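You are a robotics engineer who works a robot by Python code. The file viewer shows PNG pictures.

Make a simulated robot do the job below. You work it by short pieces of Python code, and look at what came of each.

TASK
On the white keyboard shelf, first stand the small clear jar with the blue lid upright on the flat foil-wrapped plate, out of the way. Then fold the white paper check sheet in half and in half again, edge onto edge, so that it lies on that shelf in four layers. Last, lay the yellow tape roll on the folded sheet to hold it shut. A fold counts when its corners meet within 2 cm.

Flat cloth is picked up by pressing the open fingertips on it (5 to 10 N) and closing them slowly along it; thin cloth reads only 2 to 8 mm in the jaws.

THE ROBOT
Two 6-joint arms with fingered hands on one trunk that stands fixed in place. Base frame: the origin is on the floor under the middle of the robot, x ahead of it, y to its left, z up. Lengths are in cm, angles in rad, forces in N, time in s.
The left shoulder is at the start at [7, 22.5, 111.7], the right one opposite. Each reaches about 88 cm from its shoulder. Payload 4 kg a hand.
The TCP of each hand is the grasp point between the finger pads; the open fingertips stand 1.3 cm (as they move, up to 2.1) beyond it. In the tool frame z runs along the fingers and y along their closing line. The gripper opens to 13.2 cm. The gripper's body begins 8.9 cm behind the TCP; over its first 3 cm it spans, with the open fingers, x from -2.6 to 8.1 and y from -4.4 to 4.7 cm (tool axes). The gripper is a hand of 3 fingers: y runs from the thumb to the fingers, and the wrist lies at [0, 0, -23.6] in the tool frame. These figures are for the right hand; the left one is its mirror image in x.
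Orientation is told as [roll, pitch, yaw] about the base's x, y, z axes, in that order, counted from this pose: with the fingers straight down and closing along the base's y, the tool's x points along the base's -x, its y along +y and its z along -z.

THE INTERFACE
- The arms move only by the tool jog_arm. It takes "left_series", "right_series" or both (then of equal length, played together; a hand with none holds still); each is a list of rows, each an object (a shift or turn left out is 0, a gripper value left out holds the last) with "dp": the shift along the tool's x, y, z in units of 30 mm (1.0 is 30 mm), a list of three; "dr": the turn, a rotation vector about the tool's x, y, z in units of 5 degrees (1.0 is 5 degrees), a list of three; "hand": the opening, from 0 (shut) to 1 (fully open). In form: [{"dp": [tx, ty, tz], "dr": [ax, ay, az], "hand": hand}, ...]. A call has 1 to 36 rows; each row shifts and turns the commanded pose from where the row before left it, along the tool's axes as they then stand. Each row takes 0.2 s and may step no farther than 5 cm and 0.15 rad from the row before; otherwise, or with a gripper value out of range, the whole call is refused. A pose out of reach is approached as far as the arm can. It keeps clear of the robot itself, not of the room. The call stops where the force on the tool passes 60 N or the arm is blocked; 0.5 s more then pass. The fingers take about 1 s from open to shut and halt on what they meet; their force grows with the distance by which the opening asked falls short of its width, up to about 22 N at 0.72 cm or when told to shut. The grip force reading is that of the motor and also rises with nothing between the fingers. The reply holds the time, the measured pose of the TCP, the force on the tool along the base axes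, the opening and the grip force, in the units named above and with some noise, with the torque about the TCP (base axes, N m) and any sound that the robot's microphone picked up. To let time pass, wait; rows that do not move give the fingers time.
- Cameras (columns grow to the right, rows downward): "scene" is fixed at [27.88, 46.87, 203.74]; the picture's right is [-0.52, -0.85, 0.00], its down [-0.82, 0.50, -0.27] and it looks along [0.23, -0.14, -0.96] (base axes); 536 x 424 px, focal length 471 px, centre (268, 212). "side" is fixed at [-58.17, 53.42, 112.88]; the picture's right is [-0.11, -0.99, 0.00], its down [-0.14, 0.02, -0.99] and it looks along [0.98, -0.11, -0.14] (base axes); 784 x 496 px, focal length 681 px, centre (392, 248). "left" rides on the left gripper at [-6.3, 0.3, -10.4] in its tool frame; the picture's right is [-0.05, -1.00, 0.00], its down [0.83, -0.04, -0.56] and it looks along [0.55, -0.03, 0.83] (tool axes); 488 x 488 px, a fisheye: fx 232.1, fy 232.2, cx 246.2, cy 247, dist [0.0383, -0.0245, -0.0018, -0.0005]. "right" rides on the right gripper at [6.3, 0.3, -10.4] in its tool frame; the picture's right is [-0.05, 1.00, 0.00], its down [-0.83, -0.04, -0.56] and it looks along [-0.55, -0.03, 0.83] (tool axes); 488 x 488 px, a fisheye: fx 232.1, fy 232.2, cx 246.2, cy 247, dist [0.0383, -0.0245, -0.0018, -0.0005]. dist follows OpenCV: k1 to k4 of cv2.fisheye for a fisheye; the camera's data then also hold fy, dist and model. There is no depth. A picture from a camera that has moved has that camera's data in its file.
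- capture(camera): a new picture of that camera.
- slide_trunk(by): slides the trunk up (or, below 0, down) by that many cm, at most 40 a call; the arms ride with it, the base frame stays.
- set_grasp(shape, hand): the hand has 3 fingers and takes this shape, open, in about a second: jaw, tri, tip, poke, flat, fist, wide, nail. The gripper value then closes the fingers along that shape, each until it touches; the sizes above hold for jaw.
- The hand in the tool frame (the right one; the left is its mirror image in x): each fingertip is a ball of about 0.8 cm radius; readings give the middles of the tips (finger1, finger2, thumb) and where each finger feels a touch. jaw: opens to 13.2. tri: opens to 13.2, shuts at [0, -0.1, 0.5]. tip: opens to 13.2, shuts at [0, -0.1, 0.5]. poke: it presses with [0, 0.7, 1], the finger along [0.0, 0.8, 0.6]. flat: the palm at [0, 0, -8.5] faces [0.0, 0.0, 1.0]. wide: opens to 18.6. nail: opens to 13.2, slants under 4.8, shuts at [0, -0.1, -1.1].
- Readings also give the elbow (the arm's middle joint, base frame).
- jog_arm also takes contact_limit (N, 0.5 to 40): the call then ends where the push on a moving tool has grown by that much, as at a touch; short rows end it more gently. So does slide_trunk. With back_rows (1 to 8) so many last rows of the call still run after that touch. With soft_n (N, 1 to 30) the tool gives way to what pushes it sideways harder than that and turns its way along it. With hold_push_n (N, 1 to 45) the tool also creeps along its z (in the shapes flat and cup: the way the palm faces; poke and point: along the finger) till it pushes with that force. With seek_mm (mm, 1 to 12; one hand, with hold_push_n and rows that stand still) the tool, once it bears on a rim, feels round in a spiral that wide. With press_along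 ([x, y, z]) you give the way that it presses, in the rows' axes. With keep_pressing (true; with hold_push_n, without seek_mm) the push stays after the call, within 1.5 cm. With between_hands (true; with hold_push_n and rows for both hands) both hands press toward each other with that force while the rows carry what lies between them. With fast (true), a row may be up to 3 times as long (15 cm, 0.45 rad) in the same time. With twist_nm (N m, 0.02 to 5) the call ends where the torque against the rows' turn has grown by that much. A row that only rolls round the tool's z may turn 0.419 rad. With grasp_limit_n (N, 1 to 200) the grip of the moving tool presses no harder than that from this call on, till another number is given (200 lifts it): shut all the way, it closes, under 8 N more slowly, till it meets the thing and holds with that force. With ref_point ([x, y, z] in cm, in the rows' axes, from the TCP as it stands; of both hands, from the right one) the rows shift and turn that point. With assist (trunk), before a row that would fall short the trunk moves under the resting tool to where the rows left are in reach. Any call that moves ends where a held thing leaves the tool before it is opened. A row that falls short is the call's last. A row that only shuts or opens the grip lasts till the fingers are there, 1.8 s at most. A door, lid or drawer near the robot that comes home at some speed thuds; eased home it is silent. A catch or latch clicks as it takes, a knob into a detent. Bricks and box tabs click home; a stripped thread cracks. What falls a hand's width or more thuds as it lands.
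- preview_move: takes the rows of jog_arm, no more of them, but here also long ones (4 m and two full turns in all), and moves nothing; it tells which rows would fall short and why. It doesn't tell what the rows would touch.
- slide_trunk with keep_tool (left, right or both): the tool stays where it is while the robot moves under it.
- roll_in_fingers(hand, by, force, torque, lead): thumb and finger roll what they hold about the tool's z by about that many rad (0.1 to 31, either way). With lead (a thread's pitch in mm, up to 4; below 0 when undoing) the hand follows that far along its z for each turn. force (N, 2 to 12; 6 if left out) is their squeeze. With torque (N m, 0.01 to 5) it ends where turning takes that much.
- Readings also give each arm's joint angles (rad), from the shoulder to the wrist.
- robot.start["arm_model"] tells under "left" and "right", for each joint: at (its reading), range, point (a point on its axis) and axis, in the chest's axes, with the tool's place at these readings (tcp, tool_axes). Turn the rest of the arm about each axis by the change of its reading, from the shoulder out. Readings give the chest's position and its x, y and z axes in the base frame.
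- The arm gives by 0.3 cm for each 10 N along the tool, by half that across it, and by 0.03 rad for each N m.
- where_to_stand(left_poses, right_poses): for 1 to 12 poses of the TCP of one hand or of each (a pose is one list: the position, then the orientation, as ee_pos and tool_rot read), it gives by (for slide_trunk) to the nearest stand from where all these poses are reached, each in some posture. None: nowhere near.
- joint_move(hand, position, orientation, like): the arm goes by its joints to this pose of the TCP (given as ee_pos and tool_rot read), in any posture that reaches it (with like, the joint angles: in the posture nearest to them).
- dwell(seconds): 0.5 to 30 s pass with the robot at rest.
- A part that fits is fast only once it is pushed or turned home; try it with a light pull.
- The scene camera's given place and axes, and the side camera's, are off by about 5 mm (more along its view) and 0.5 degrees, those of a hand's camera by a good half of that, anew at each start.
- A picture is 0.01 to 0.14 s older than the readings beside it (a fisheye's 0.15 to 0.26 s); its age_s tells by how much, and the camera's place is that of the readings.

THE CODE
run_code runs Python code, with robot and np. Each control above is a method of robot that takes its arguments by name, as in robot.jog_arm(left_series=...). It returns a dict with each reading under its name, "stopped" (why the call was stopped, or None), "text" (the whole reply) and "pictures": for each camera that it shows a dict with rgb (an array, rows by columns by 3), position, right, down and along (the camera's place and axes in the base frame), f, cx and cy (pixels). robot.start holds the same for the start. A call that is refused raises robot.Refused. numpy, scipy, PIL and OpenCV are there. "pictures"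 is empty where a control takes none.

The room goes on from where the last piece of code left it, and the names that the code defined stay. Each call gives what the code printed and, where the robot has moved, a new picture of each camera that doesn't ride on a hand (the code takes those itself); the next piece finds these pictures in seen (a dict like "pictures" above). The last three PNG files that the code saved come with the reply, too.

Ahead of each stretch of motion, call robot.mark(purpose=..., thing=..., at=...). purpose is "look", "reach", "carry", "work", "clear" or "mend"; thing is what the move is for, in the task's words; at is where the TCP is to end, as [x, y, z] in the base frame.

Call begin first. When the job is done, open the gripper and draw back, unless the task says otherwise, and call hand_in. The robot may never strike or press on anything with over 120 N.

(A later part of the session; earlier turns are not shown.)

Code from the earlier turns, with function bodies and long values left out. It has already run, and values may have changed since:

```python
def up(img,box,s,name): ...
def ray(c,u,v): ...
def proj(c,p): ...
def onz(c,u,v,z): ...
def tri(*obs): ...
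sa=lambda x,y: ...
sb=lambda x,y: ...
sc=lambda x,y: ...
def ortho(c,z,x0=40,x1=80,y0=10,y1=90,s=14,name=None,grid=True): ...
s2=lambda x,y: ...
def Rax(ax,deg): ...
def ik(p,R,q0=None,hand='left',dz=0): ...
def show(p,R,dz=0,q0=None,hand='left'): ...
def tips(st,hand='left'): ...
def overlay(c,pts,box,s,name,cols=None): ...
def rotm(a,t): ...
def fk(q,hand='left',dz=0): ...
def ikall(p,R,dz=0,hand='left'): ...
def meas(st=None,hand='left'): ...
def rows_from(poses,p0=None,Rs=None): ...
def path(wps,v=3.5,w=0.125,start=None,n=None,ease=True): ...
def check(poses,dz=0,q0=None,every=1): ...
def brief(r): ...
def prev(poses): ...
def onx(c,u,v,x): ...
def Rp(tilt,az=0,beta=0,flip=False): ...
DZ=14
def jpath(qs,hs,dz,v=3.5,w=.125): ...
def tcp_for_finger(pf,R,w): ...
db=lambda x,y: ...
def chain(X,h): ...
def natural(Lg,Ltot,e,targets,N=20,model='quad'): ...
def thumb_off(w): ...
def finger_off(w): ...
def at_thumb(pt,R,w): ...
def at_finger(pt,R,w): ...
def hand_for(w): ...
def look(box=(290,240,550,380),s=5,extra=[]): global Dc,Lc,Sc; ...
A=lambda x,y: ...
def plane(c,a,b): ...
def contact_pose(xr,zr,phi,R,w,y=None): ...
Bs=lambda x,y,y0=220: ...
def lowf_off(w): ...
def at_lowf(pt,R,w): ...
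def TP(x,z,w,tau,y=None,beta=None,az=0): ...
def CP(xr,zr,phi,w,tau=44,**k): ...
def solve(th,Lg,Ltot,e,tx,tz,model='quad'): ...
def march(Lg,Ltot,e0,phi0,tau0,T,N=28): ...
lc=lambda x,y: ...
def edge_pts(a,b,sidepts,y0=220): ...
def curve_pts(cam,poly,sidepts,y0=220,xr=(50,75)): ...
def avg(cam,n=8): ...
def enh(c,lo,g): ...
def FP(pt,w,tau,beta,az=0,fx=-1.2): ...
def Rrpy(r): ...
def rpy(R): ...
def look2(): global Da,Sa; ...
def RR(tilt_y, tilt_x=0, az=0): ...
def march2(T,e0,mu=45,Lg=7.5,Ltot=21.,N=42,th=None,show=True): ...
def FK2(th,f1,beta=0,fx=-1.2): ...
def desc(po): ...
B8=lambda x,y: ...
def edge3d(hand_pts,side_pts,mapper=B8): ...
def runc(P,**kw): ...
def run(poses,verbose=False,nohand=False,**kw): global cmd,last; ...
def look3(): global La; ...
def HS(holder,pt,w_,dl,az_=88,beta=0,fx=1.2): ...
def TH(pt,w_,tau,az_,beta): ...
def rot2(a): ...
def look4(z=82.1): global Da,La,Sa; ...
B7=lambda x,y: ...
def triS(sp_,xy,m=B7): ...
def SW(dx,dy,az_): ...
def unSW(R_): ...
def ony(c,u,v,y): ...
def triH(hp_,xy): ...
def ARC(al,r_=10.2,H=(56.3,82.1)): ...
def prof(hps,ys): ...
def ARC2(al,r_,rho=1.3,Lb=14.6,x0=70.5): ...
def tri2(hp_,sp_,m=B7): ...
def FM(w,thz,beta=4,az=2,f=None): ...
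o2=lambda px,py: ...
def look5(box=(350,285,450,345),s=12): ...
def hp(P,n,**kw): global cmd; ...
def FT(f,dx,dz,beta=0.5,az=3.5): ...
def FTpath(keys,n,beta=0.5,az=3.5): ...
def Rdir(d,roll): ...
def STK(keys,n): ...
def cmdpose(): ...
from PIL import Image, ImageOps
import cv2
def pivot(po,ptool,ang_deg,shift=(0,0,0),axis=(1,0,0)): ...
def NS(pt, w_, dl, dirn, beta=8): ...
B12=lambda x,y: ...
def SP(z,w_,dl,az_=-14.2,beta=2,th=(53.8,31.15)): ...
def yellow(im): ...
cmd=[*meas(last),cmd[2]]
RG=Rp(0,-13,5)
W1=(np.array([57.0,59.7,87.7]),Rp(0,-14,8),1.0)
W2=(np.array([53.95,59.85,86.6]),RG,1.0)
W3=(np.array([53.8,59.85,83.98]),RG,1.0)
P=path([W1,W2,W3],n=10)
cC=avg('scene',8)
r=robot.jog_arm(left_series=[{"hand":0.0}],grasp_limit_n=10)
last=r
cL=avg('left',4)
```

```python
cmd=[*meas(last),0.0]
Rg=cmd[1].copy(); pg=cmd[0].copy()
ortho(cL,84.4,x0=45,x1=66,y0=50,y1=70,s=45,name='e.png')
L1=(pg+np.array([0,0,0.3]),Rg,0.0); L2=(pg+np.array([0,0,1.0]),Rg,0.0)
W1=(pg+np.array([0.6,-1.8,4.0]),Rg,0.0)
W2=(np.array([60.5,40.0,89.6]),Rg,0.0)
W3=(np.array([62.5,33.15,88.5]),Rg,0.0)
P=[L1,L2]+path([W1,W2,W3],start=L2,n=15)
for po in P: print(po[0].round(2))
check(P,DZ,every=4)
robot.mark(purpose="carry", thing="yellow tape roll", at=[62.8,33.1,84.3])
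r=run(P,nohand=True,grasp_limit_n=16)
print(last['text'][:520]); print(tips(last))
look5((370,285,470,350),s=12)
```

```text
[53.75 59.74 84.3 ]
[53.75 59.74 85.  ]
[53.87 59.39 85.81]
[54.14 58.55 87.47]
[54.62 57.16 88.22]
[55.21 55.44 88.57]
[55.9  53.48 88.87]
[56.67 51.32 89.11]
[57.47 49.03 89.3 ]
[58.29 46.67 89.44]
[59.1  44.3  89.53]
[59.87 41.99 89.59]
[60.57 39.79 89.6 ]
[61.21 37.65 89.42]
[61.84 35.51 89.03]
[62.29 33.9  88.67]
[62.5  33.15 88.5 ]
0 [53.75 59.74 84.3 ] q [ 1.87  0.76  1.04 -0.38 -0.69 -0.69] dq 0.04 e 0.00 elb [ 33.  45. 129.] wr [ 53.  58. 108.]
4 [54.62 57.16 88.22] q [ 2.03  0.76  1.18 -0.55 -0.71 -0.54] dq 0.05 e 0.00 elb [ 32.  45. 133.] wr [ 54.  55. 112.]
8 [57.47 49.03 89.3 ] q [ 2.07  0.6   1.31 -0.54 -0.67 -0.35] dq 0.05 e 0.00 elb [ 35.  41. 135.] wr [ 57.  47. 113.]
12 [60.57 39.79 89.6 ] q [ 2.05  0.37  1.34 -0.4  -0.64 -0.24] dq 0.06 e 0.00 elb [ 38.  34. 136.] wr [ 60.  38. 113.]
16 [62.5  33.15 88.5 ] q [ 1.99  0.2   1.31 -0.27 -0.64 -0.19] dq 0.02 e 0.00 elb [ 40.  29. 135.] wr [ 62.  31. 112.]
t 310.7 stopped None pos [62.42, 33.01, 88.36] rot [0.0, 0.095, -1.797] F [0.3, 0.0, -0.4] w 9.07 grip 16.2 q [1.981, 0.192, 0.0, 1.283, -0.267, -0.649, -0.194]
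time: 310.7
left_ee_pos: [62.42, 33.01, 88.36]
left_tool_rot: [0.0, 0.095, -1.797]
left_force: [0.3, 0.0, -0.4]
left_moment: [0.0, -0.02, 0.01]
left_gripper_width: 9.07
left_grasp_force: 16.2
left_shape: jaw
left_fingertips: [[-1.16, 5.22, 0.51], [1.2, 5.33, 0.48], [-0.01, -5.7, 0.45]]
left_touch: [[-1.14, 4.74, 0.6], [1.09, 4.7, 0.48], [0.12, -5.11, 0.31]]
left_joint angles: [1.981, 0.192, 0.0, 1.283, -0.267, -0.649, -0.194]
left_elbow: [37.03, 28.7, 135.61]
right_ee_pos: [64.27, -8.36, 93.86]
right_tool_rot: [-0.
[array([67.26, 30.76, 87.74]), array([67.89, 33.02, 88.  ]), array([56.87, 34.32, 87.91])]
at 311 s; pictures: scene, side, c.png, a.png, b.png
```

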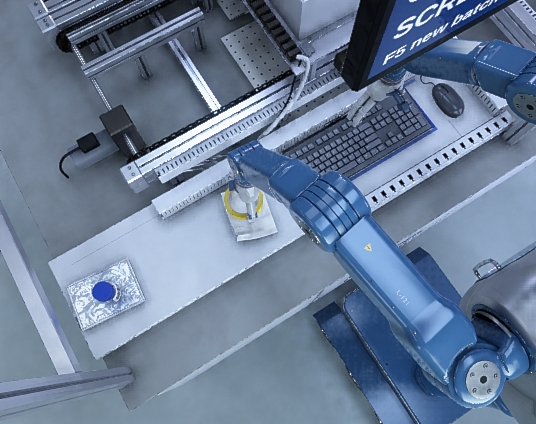

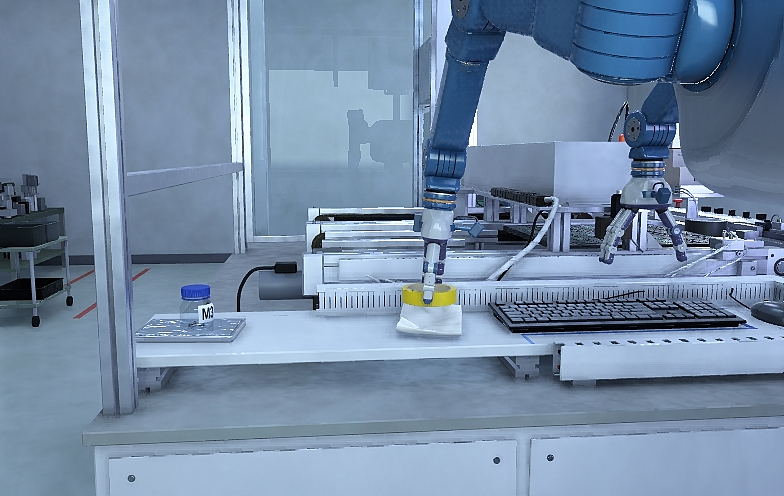

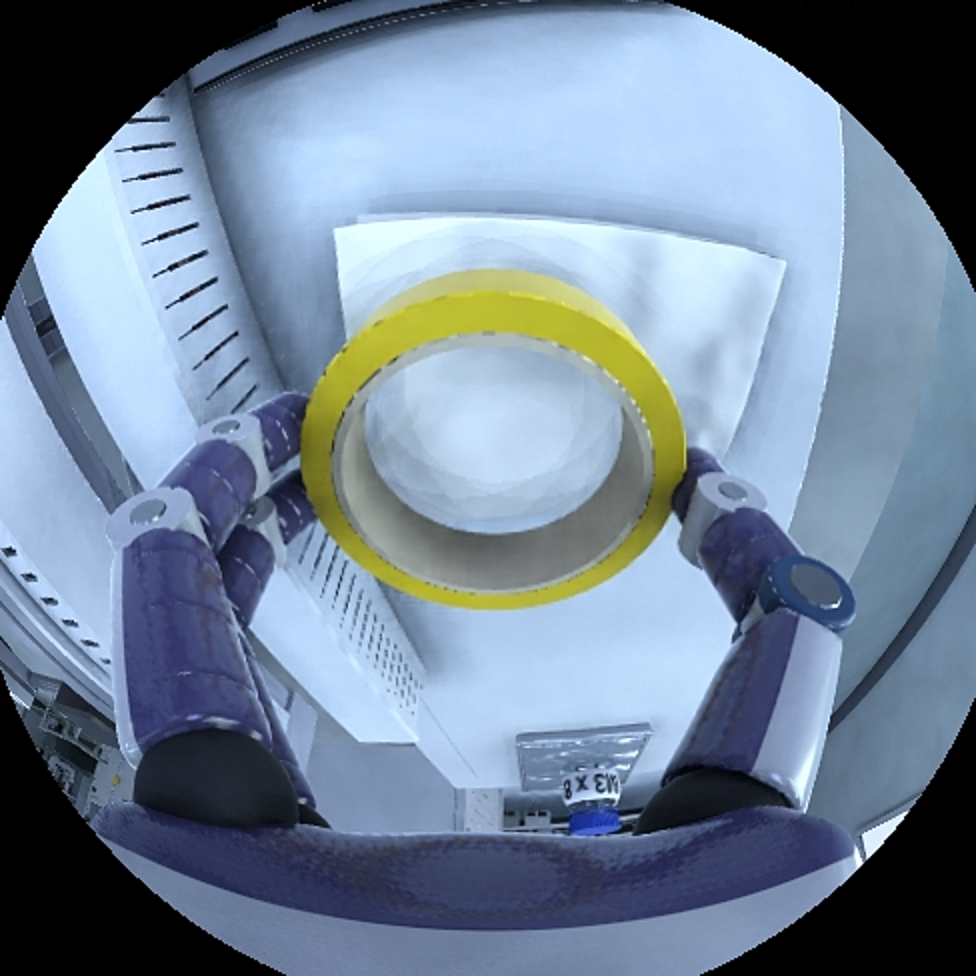

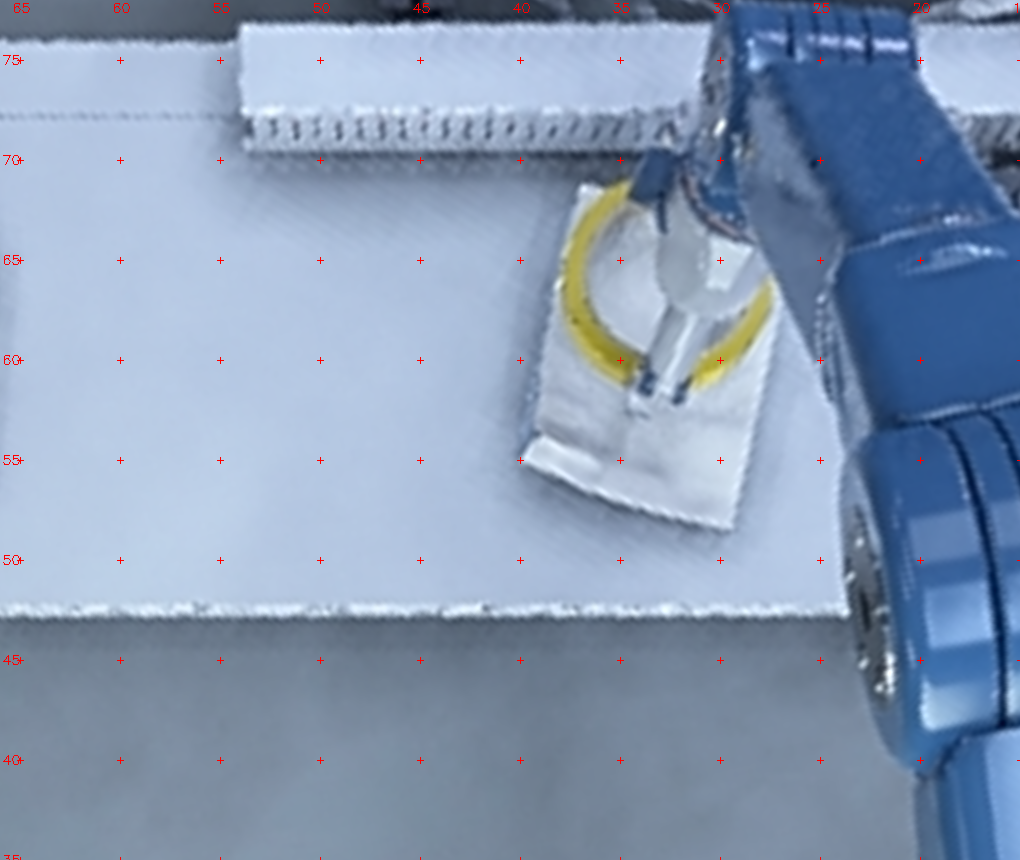

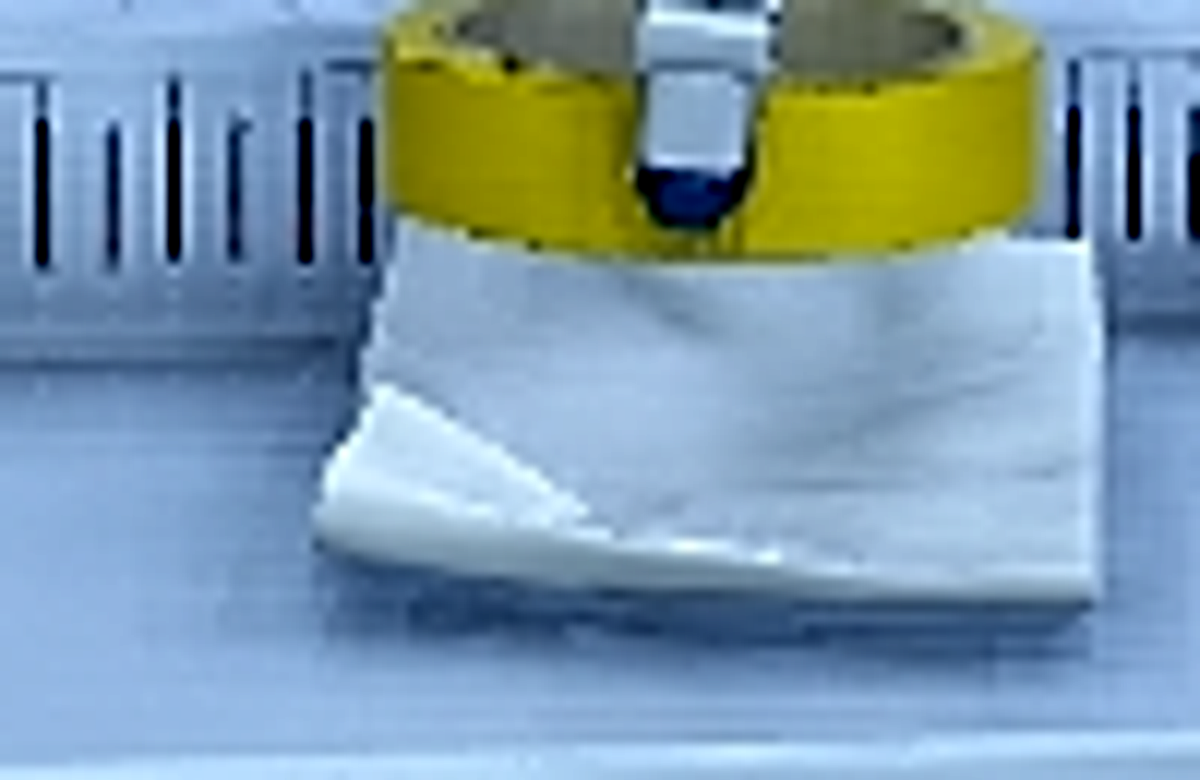

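```python
cSide=avg('side',12); cL=avg('left',10); cC=avg('scene',12)
print('nose right',tri2((786,261),(1093,590),B12))
print('flap far right',tri2((334,229),(1090,240),B12))
print('base far right',onz(cL,358/2,216/2,82.4))
ztop=84.4+(88.36-84.0)
ring=[(301,440),(487,290),(686,440),(500,609),(345,347),(625,345),(640,555),(360,560)]
pp=np.array([onz(cL,u/2,v/2,ztop) for u,v in ring])
Am=np.c_[2*pp[:,0],2*pp[:,1],np.ones(len(pp))]; sol=np.linalg.lstsq(Am,(pp[:,:2]**2).sum(1),rcond=None)[0]
print('ring centre',sol[:2],'R',np.sqrt(sol[2]+sol[0]**2+sol[1]**2), np.linalg.norm(pp[:,:2]-sol[:2],axis=1))
im=np.clip(cL['rgb'],0,255).astype(np.uint8)
crop=im[90:190,150:410]
crop=cv2.resize(crop,None,fx=5.5,fy=5.5,interpolation=cv2.INTER_CUBIC)
Image.fromarray(np.clip((crop.astype(float)-130)*2.0,0,255).astype(np.uint8)).save('d.png')
```

```text
nose right (array([51.53, 29.35, 83.02]), np.float64(0.09))
flap far right (array([65.84, 26.36, 84.77]), np.float64(0.05))
base far right [65.73 26.29 82.4 ]
ring centre [62.47 33.21] R 5.0358533927932525 [5.07 5.1  5.06 5.09 5.1  4.88 5.08 4.91]
at 311 s; pictures: d.png
```

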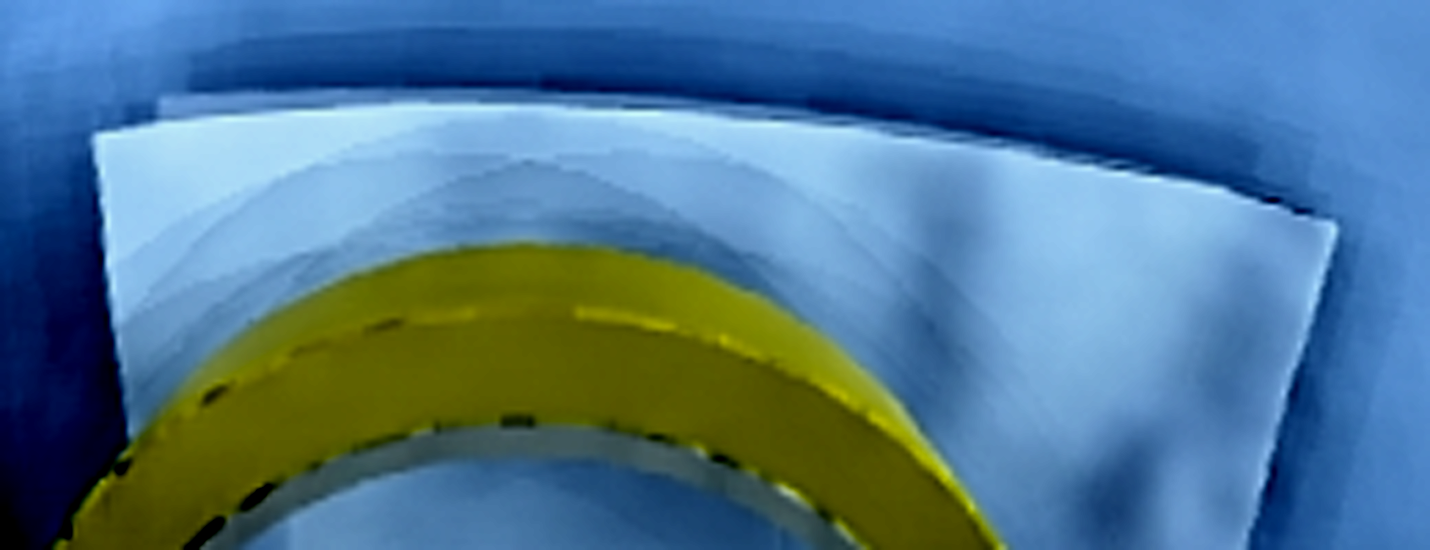

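```python
cmd=[*meas(last),0.0]
p0=cmd[0].copy(); R_0=Rg
zs=[87.9,87.1,86.3,85.6,85.05,84.65,84.4,84.22,84.1,84.0]
P=[(np.array([p0[0]+0.08*min(1,i/5),p0[1]-0.15*min(1,i/2),z]),R_0,0.0) for i,z in enumerate(zs)]
r=run(P,nohand=True,contact_limit=5)
print(last['text'][:620]); print(last['stopped']); print(tips(last))
look5((370,285,470,350),s=12)
```

```text
t 313.3 stopped None pos [62.58, 33.05, 84.22] rot [0.006, 0.1, -1.797] F [-0.1, 0.5, 2.2] w 9.07 grip 16.0 q [1.866, 0.18, 0.0, 1.203, -0.243, -0.609, -0.204]
time: 313.3
left_ee_pos: [62.58, 33.05, 84.22]
left_tool_rot: [0.006, 0.1, -1.797]
left_force: [-0.1, 0.5, 2.2]
left_moment: [-0.06, -0.01, 0.01]
left_gripper_width: 9.07
left_grasp_force: 16.0
left_shape: jaw
left_fingertips: [[-1.16, 5.22, 0.51], [1.2, 5.33, 0.48], [-0.01, -5.7, 0.45]]
left_touch: [[-1.09, 4.61, 0.56], [1.19, 4.71, 0.49], [0.13, -5.04, 0.32]]
left_joint angles: [1.866, 0.18, 0.0, 1.203, -0.243, -0.609, -0.204]
left_elbow: [38.39, 28.32, 132.18]
right_ee_pos: [64.24, -8.36, 93.88]
right_tool_rot: [-0.008, -0.001, -0.013]
right_force: [0.4, -0.2, -0.3]
right_moment: [-0.03, 0.03, -0.02]
right_gri
None
[array([67.42, 30.8 , 83.63]), array([68.05, 33.06, 83.89]), array([57.04, 34.37, 83.74])]
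at 313 s; pictures: scene, side, c.png, a.png, b.png
```

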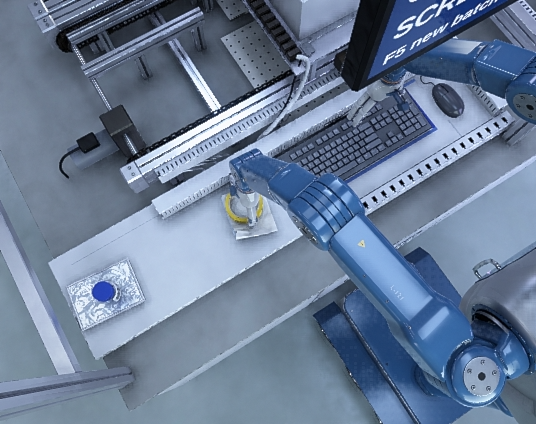

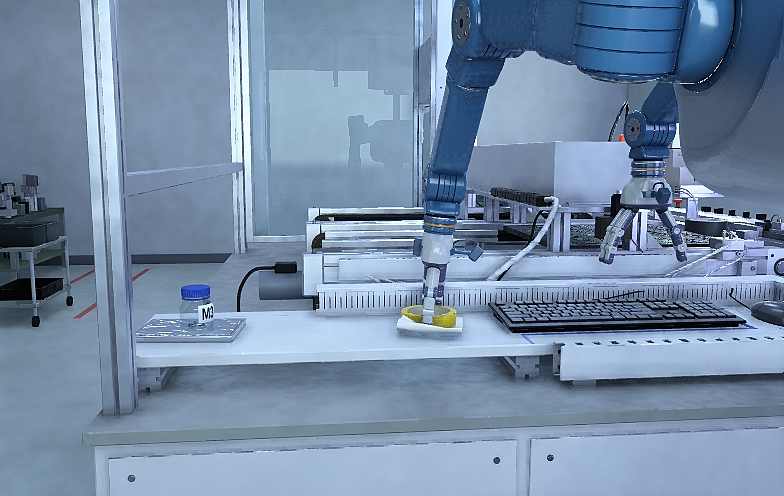

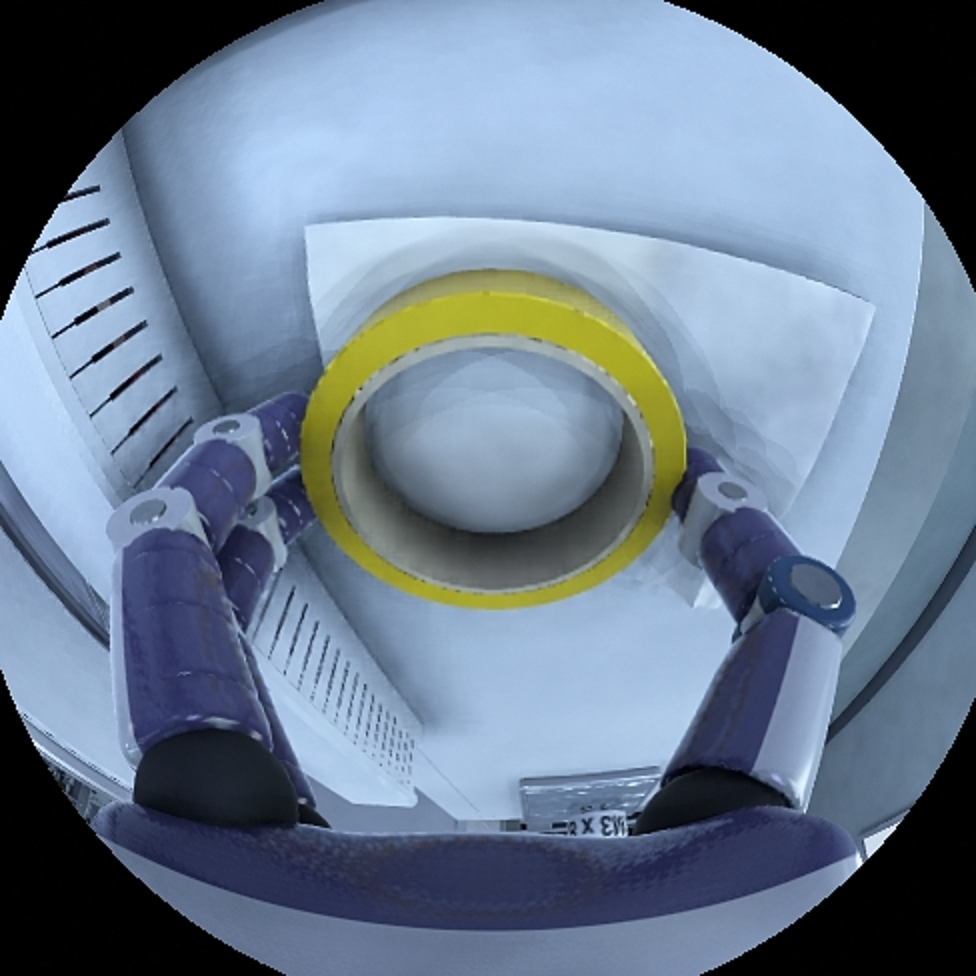

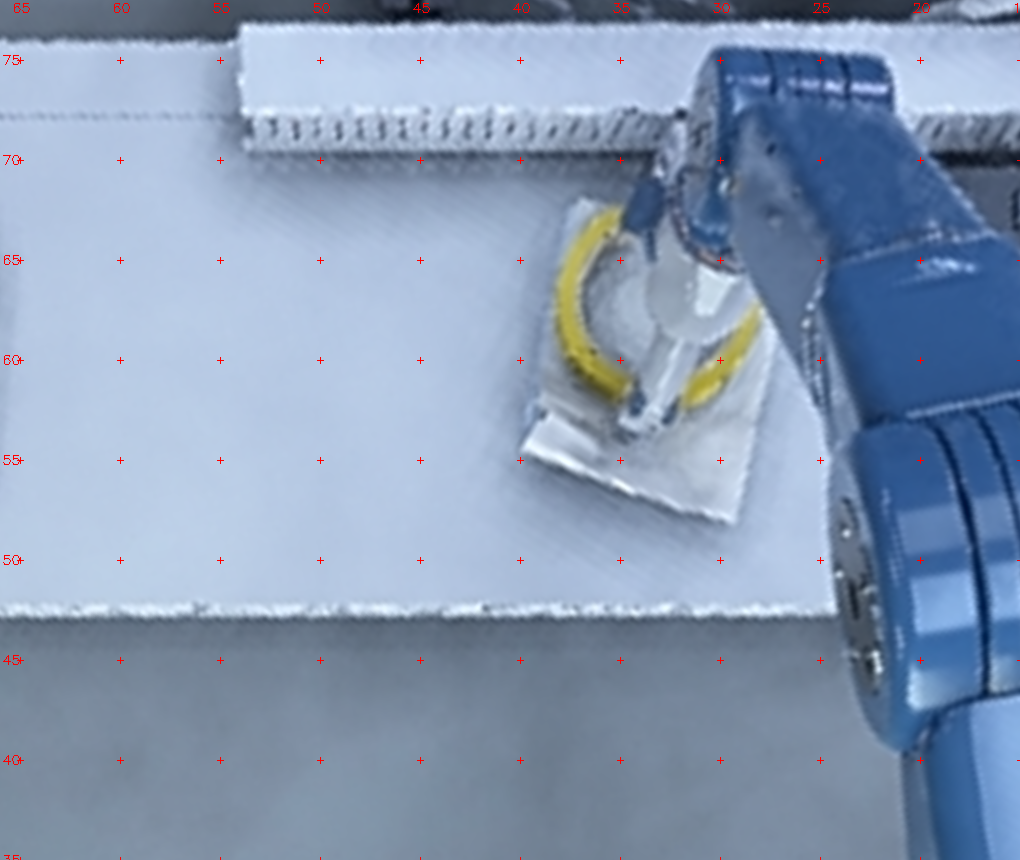

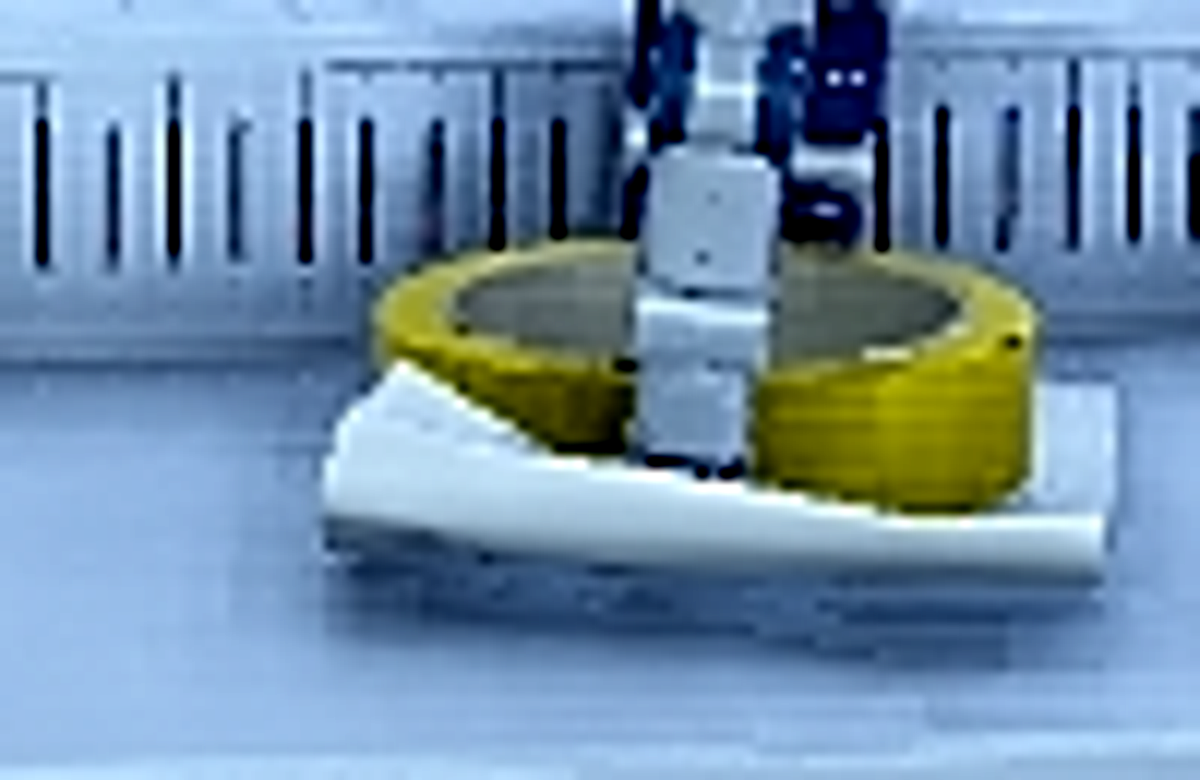

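```python
cSide=avg('side',12); cL=avg('left',10); cC=avg('scene',12)
print('nose right',tri2((876,306),(1103,550),B12), o2(736,523))
print('far right',tri2((305,226),(1117,385),B12))
print('ridge peak',tri2((697,608),(402,362),B12), triS((402,362),o2(542,413),B12))
print('nose left',triS((325,500),o2(522,451),B12), triS((325,550),(56.0,39.9),B12))
print('far left',o2(574,200))
im=np.clip(cL['rgb'],0,255).astype(np.uint8)
crop=im[90:200,135:450]
crop=cv2.resize(crop,None,fx=4.5,fy=4.5,interpolation=cv2.INTER_CUBIC)
Image.fromarray(np.clip((crop.astype(float)-130)*2.2,0,255).astype(np.uint8)).save('d.png')
ortho(cC,82.3,x0=49,x1=72,y0=22,y1=44,s=45,name='f.png')
```

```text
nose right (array([51.53, 29.31, 83.61]), np.float64(0.01)) (51.85, 29.200000000000003)
far right (array([66.  , 25.92, 82.39]), np.float64(0.02))
ridge peak (array([56.8 , 38.52, 85.28]), np.float64(0.03)) (array([56.78, 39.11, 85.31]), np.float64(0.57))
nose left (array([55.3 , 39.99, 83.67]), np.float64(0.15)) (array([56.06, 39.94, 82.73]), np.float64(0.19))
far left (68.0, 37.3)
at 313 s; pictures: d.png, f.png
```

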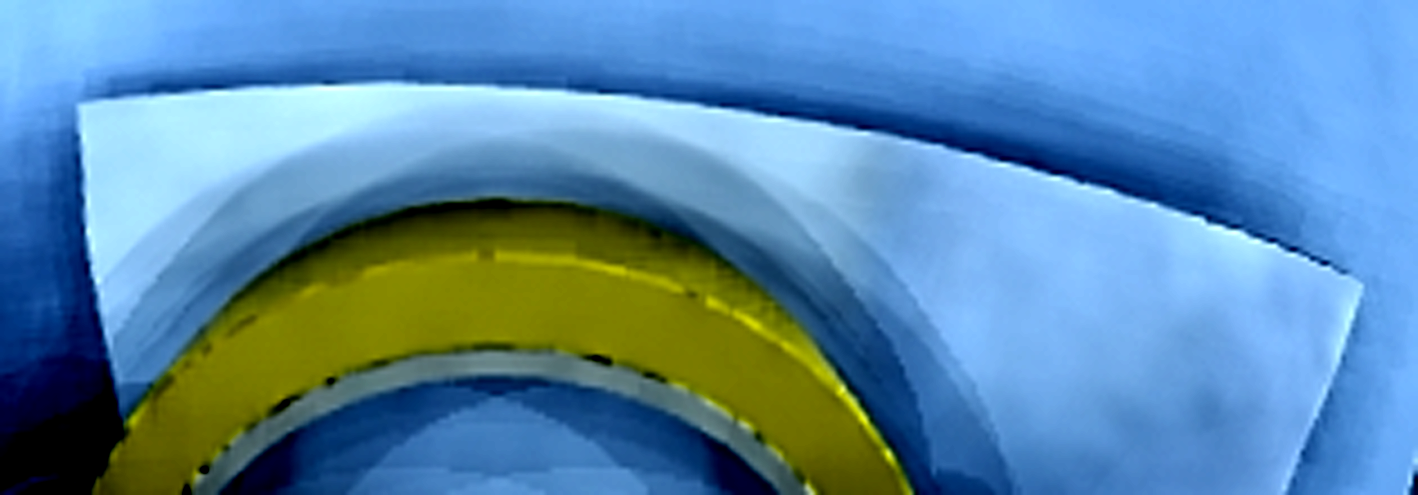

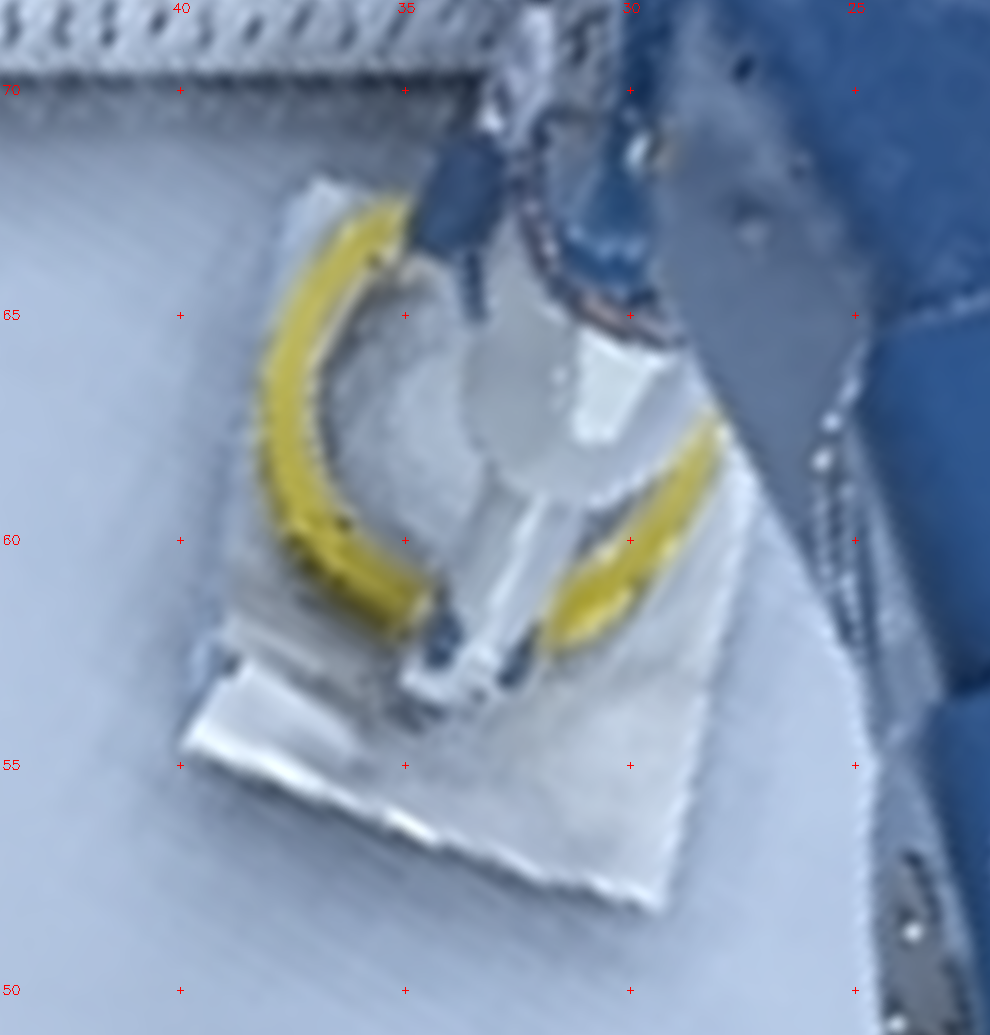

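```python
robot.mark(purpose="clear", thing="yellow tape roll", at=[61.5,42.5,90.0])
r=robot.jog_arm(left_series=[{"hand":10.9/13.2}]); last=r
print(r['text'][:330]); print(tips(last))
cmd=[*meas(last),10.9/13.2]
p0=cmd[0].copy(); R_0=cmd[1].copy()
A1=(p0+np.array([0,0,0.8]),R_0,10.9/13.2); A2=(p0+np.array([0,0,2.2]),R_0,11.6/13.2)
W1=(p0+np.array([0,0.6,4.6]),R_0,12.6/13.2)
W2=(np.array([61.5,42.5,90.0]),Rp(0,-13,0),1.0)
P=[A1,A2]+path([W1,W2],start=A2,n=8)
check(P,DZ,every=3)
r=runc(P)
look5((370,285,470,350),s=12)
```

```text
time: 314.4
left_ee_pos: [62.68, 33.08, 84.19]
left_tool_rot: [0.006, 0.1, -1.797]
left_force: [-0.8, 0.5, 0.2]
left_mean force: [0.03, 0.28, 0.35]
left_moment: [0.0, -0.03, -0.01]
left_gripper_width: 10.89
left_grasp_force: 0.2
left_shape: jaw
left_fingertips: [[-1.18, 6.21, 0.65], [1.23, 6.36, 0.55], [0.0, -6.45, 0.39]]
left_j
[array([68.49, 30.6 , 83.46]), array([69.17, 32.9 , 83.8 ]), array([56.41, 34.57, 83.76])]
0 [62.68 33.08 84.99] q [ 1.9   0.18  1.24 -0.26 -0.6  -0.19] dq 0.04 e 0.00 elb [ 41.  28. 132.] wr [ 62.  31. 109.]
3 [62.68 33.53 88.58] q [ 1.99  0.2   1.3  -0.28 -0.64 -0.19] dq 0.04 e 0.00 elb [ 40.  29. 135.] wr [ 62.  31. 112.]
6 [62.26 37.36 89.78] q [ 2.01  0.31  1.25 -0.25 -0.71 -0.33] dq 0.05 e 0.00 elb [ 39.  32. 135.] wr [ 62.  36. 113.]
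9 [61.5 42.5 90. ] q [ 1.99  0.44  1.17 -0.23 -0.78 -0.46] dq 0.03 e 0.00 elb [ 38.  36. 134.] wr [ 61.  43. 114.]
t 317.0 stopped None pos [61.55, 42.49, 89.8] rot [0.006, -0.003, -1.805] F [-0.2, 0.2, 0.2] w 12.99 grip 0.0 q [1.974, 0.433, 0.0, 1.145, -0.215, -0.785, -0.485]
at 317 s; pictures: scene, side, c.png, a.png, b.png
```

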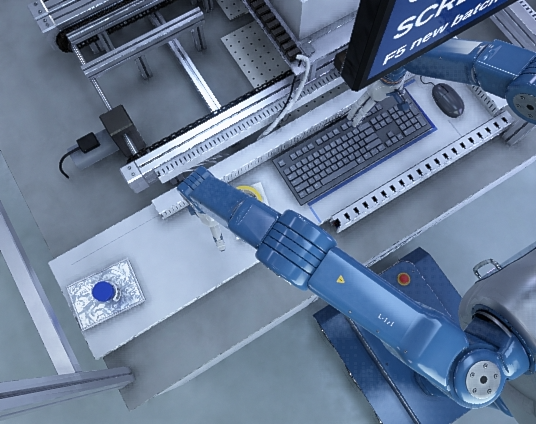

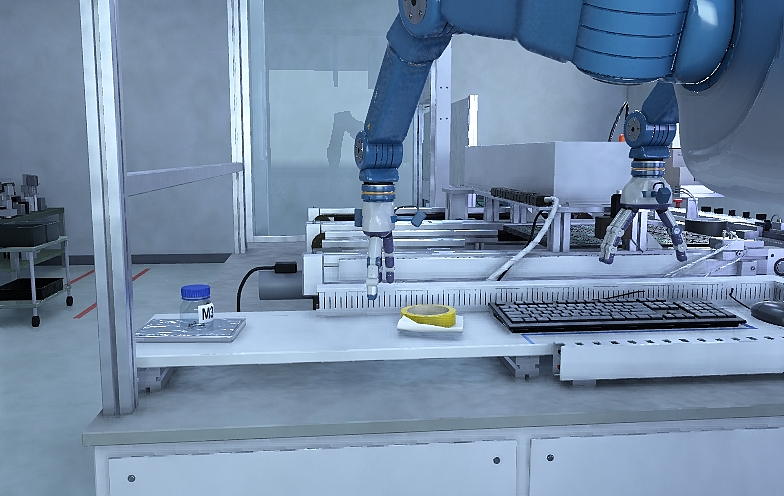

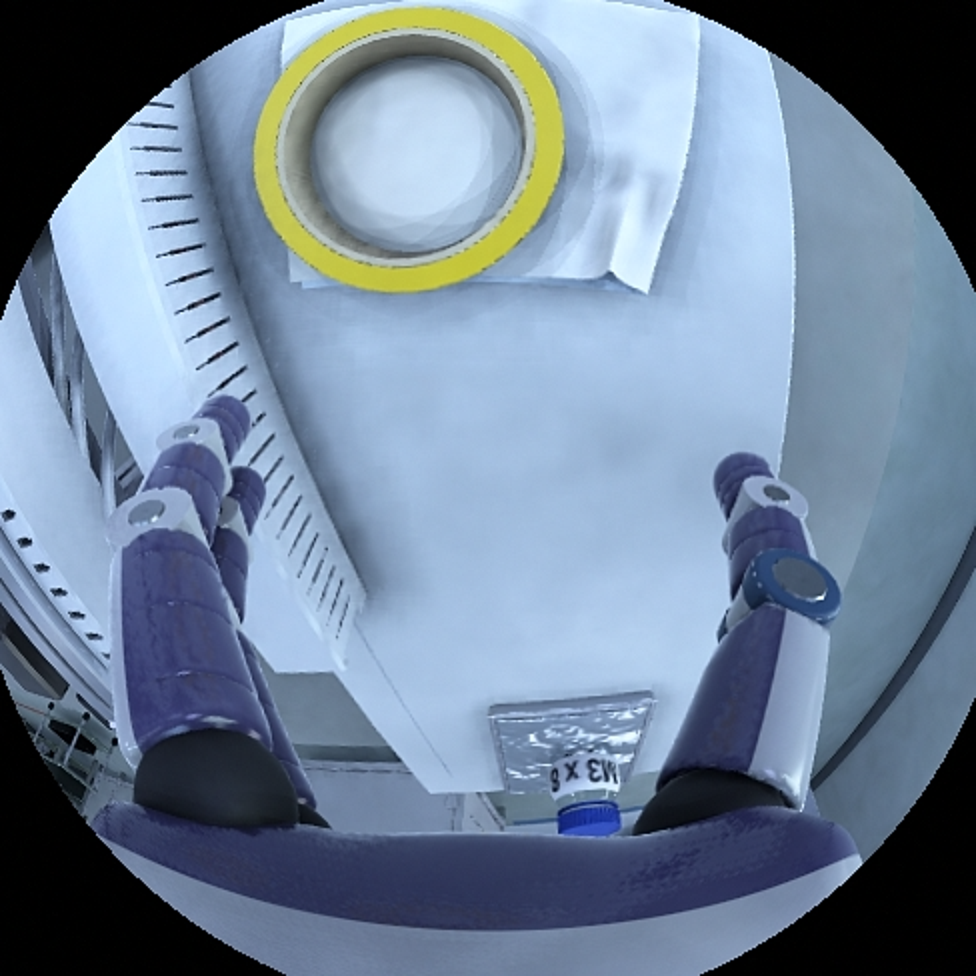

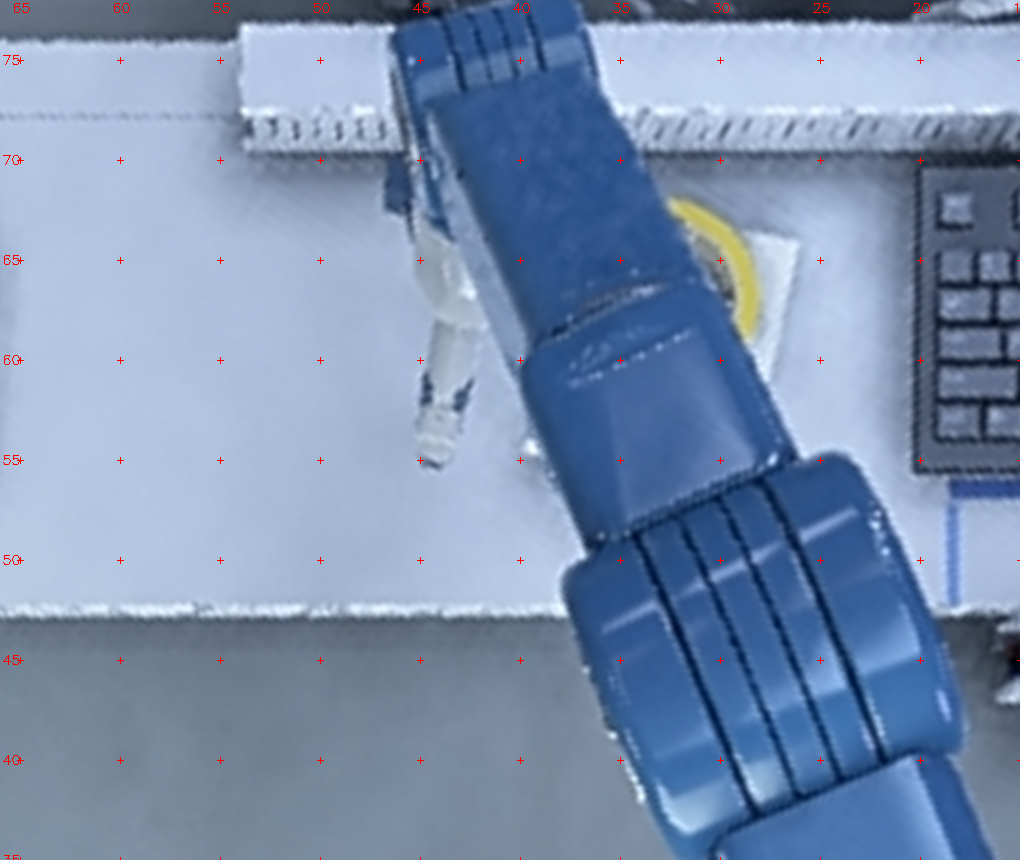

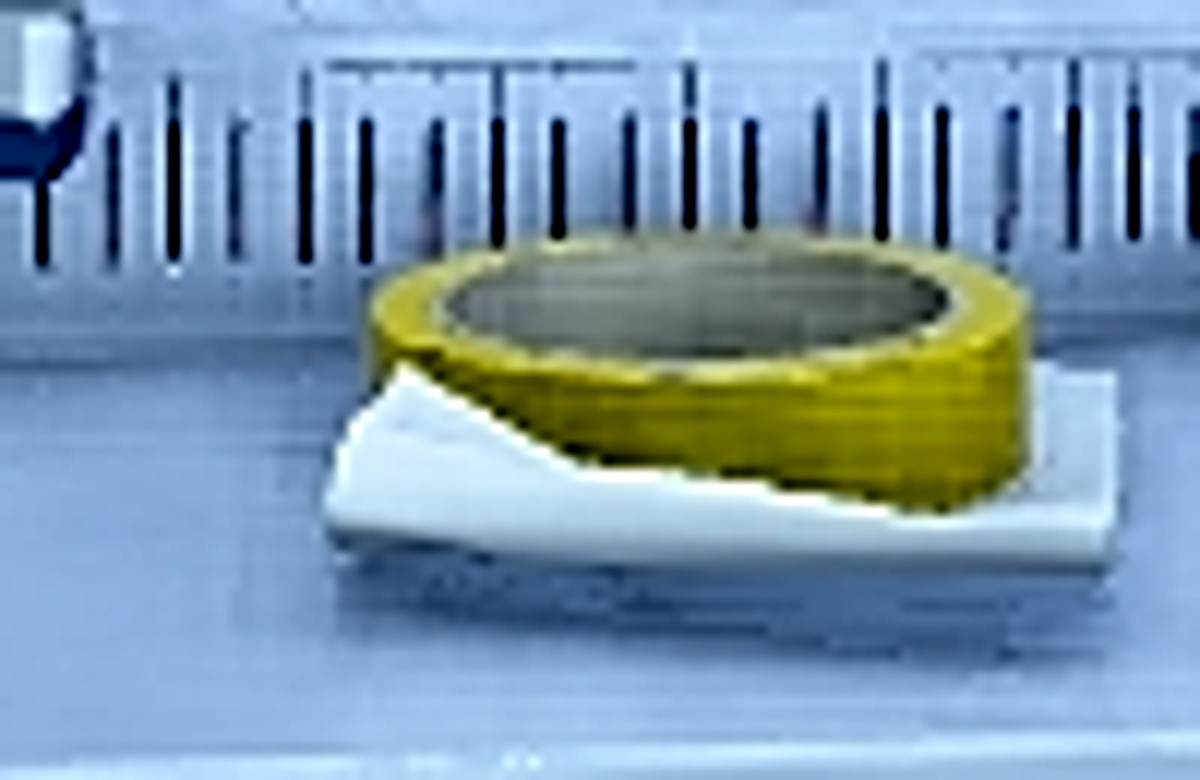

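```python
cSide=avg('side',12); cL=avg('left',24); cC=avg('scene',12)
ortho(cL,82.2,x0=50,x1=71,y0=24,y1=43,s=55,name='d.png')
ortho(cL,82.2,x0=63,x1=70,y0=33,y1=40,s=150,name='e.png')
im=np.array(Image.open('e.png')).astype(float)
Image.fromarray(np.clip((im-140)*2.8,0,255).astype(np.uint8)).save('e.png')
im=np.clip(cL['rgb'],0,255).astype(np.uint8)
crop=im[115:165,130:340]
crop=cv2.resize(crop,None,fx=7,fy=7,interpolation=cv2.INTER_CUBIC)
Image.fromarray(np.clip((crop.astype(float)-140)*2.6,0,255).astype(np.uint8)).save('f.png')
print(cL['position'])
```

```text
[ 60.31  36.31 100.24]
at 317 s; pictures: d.png, e.png, f.png
```

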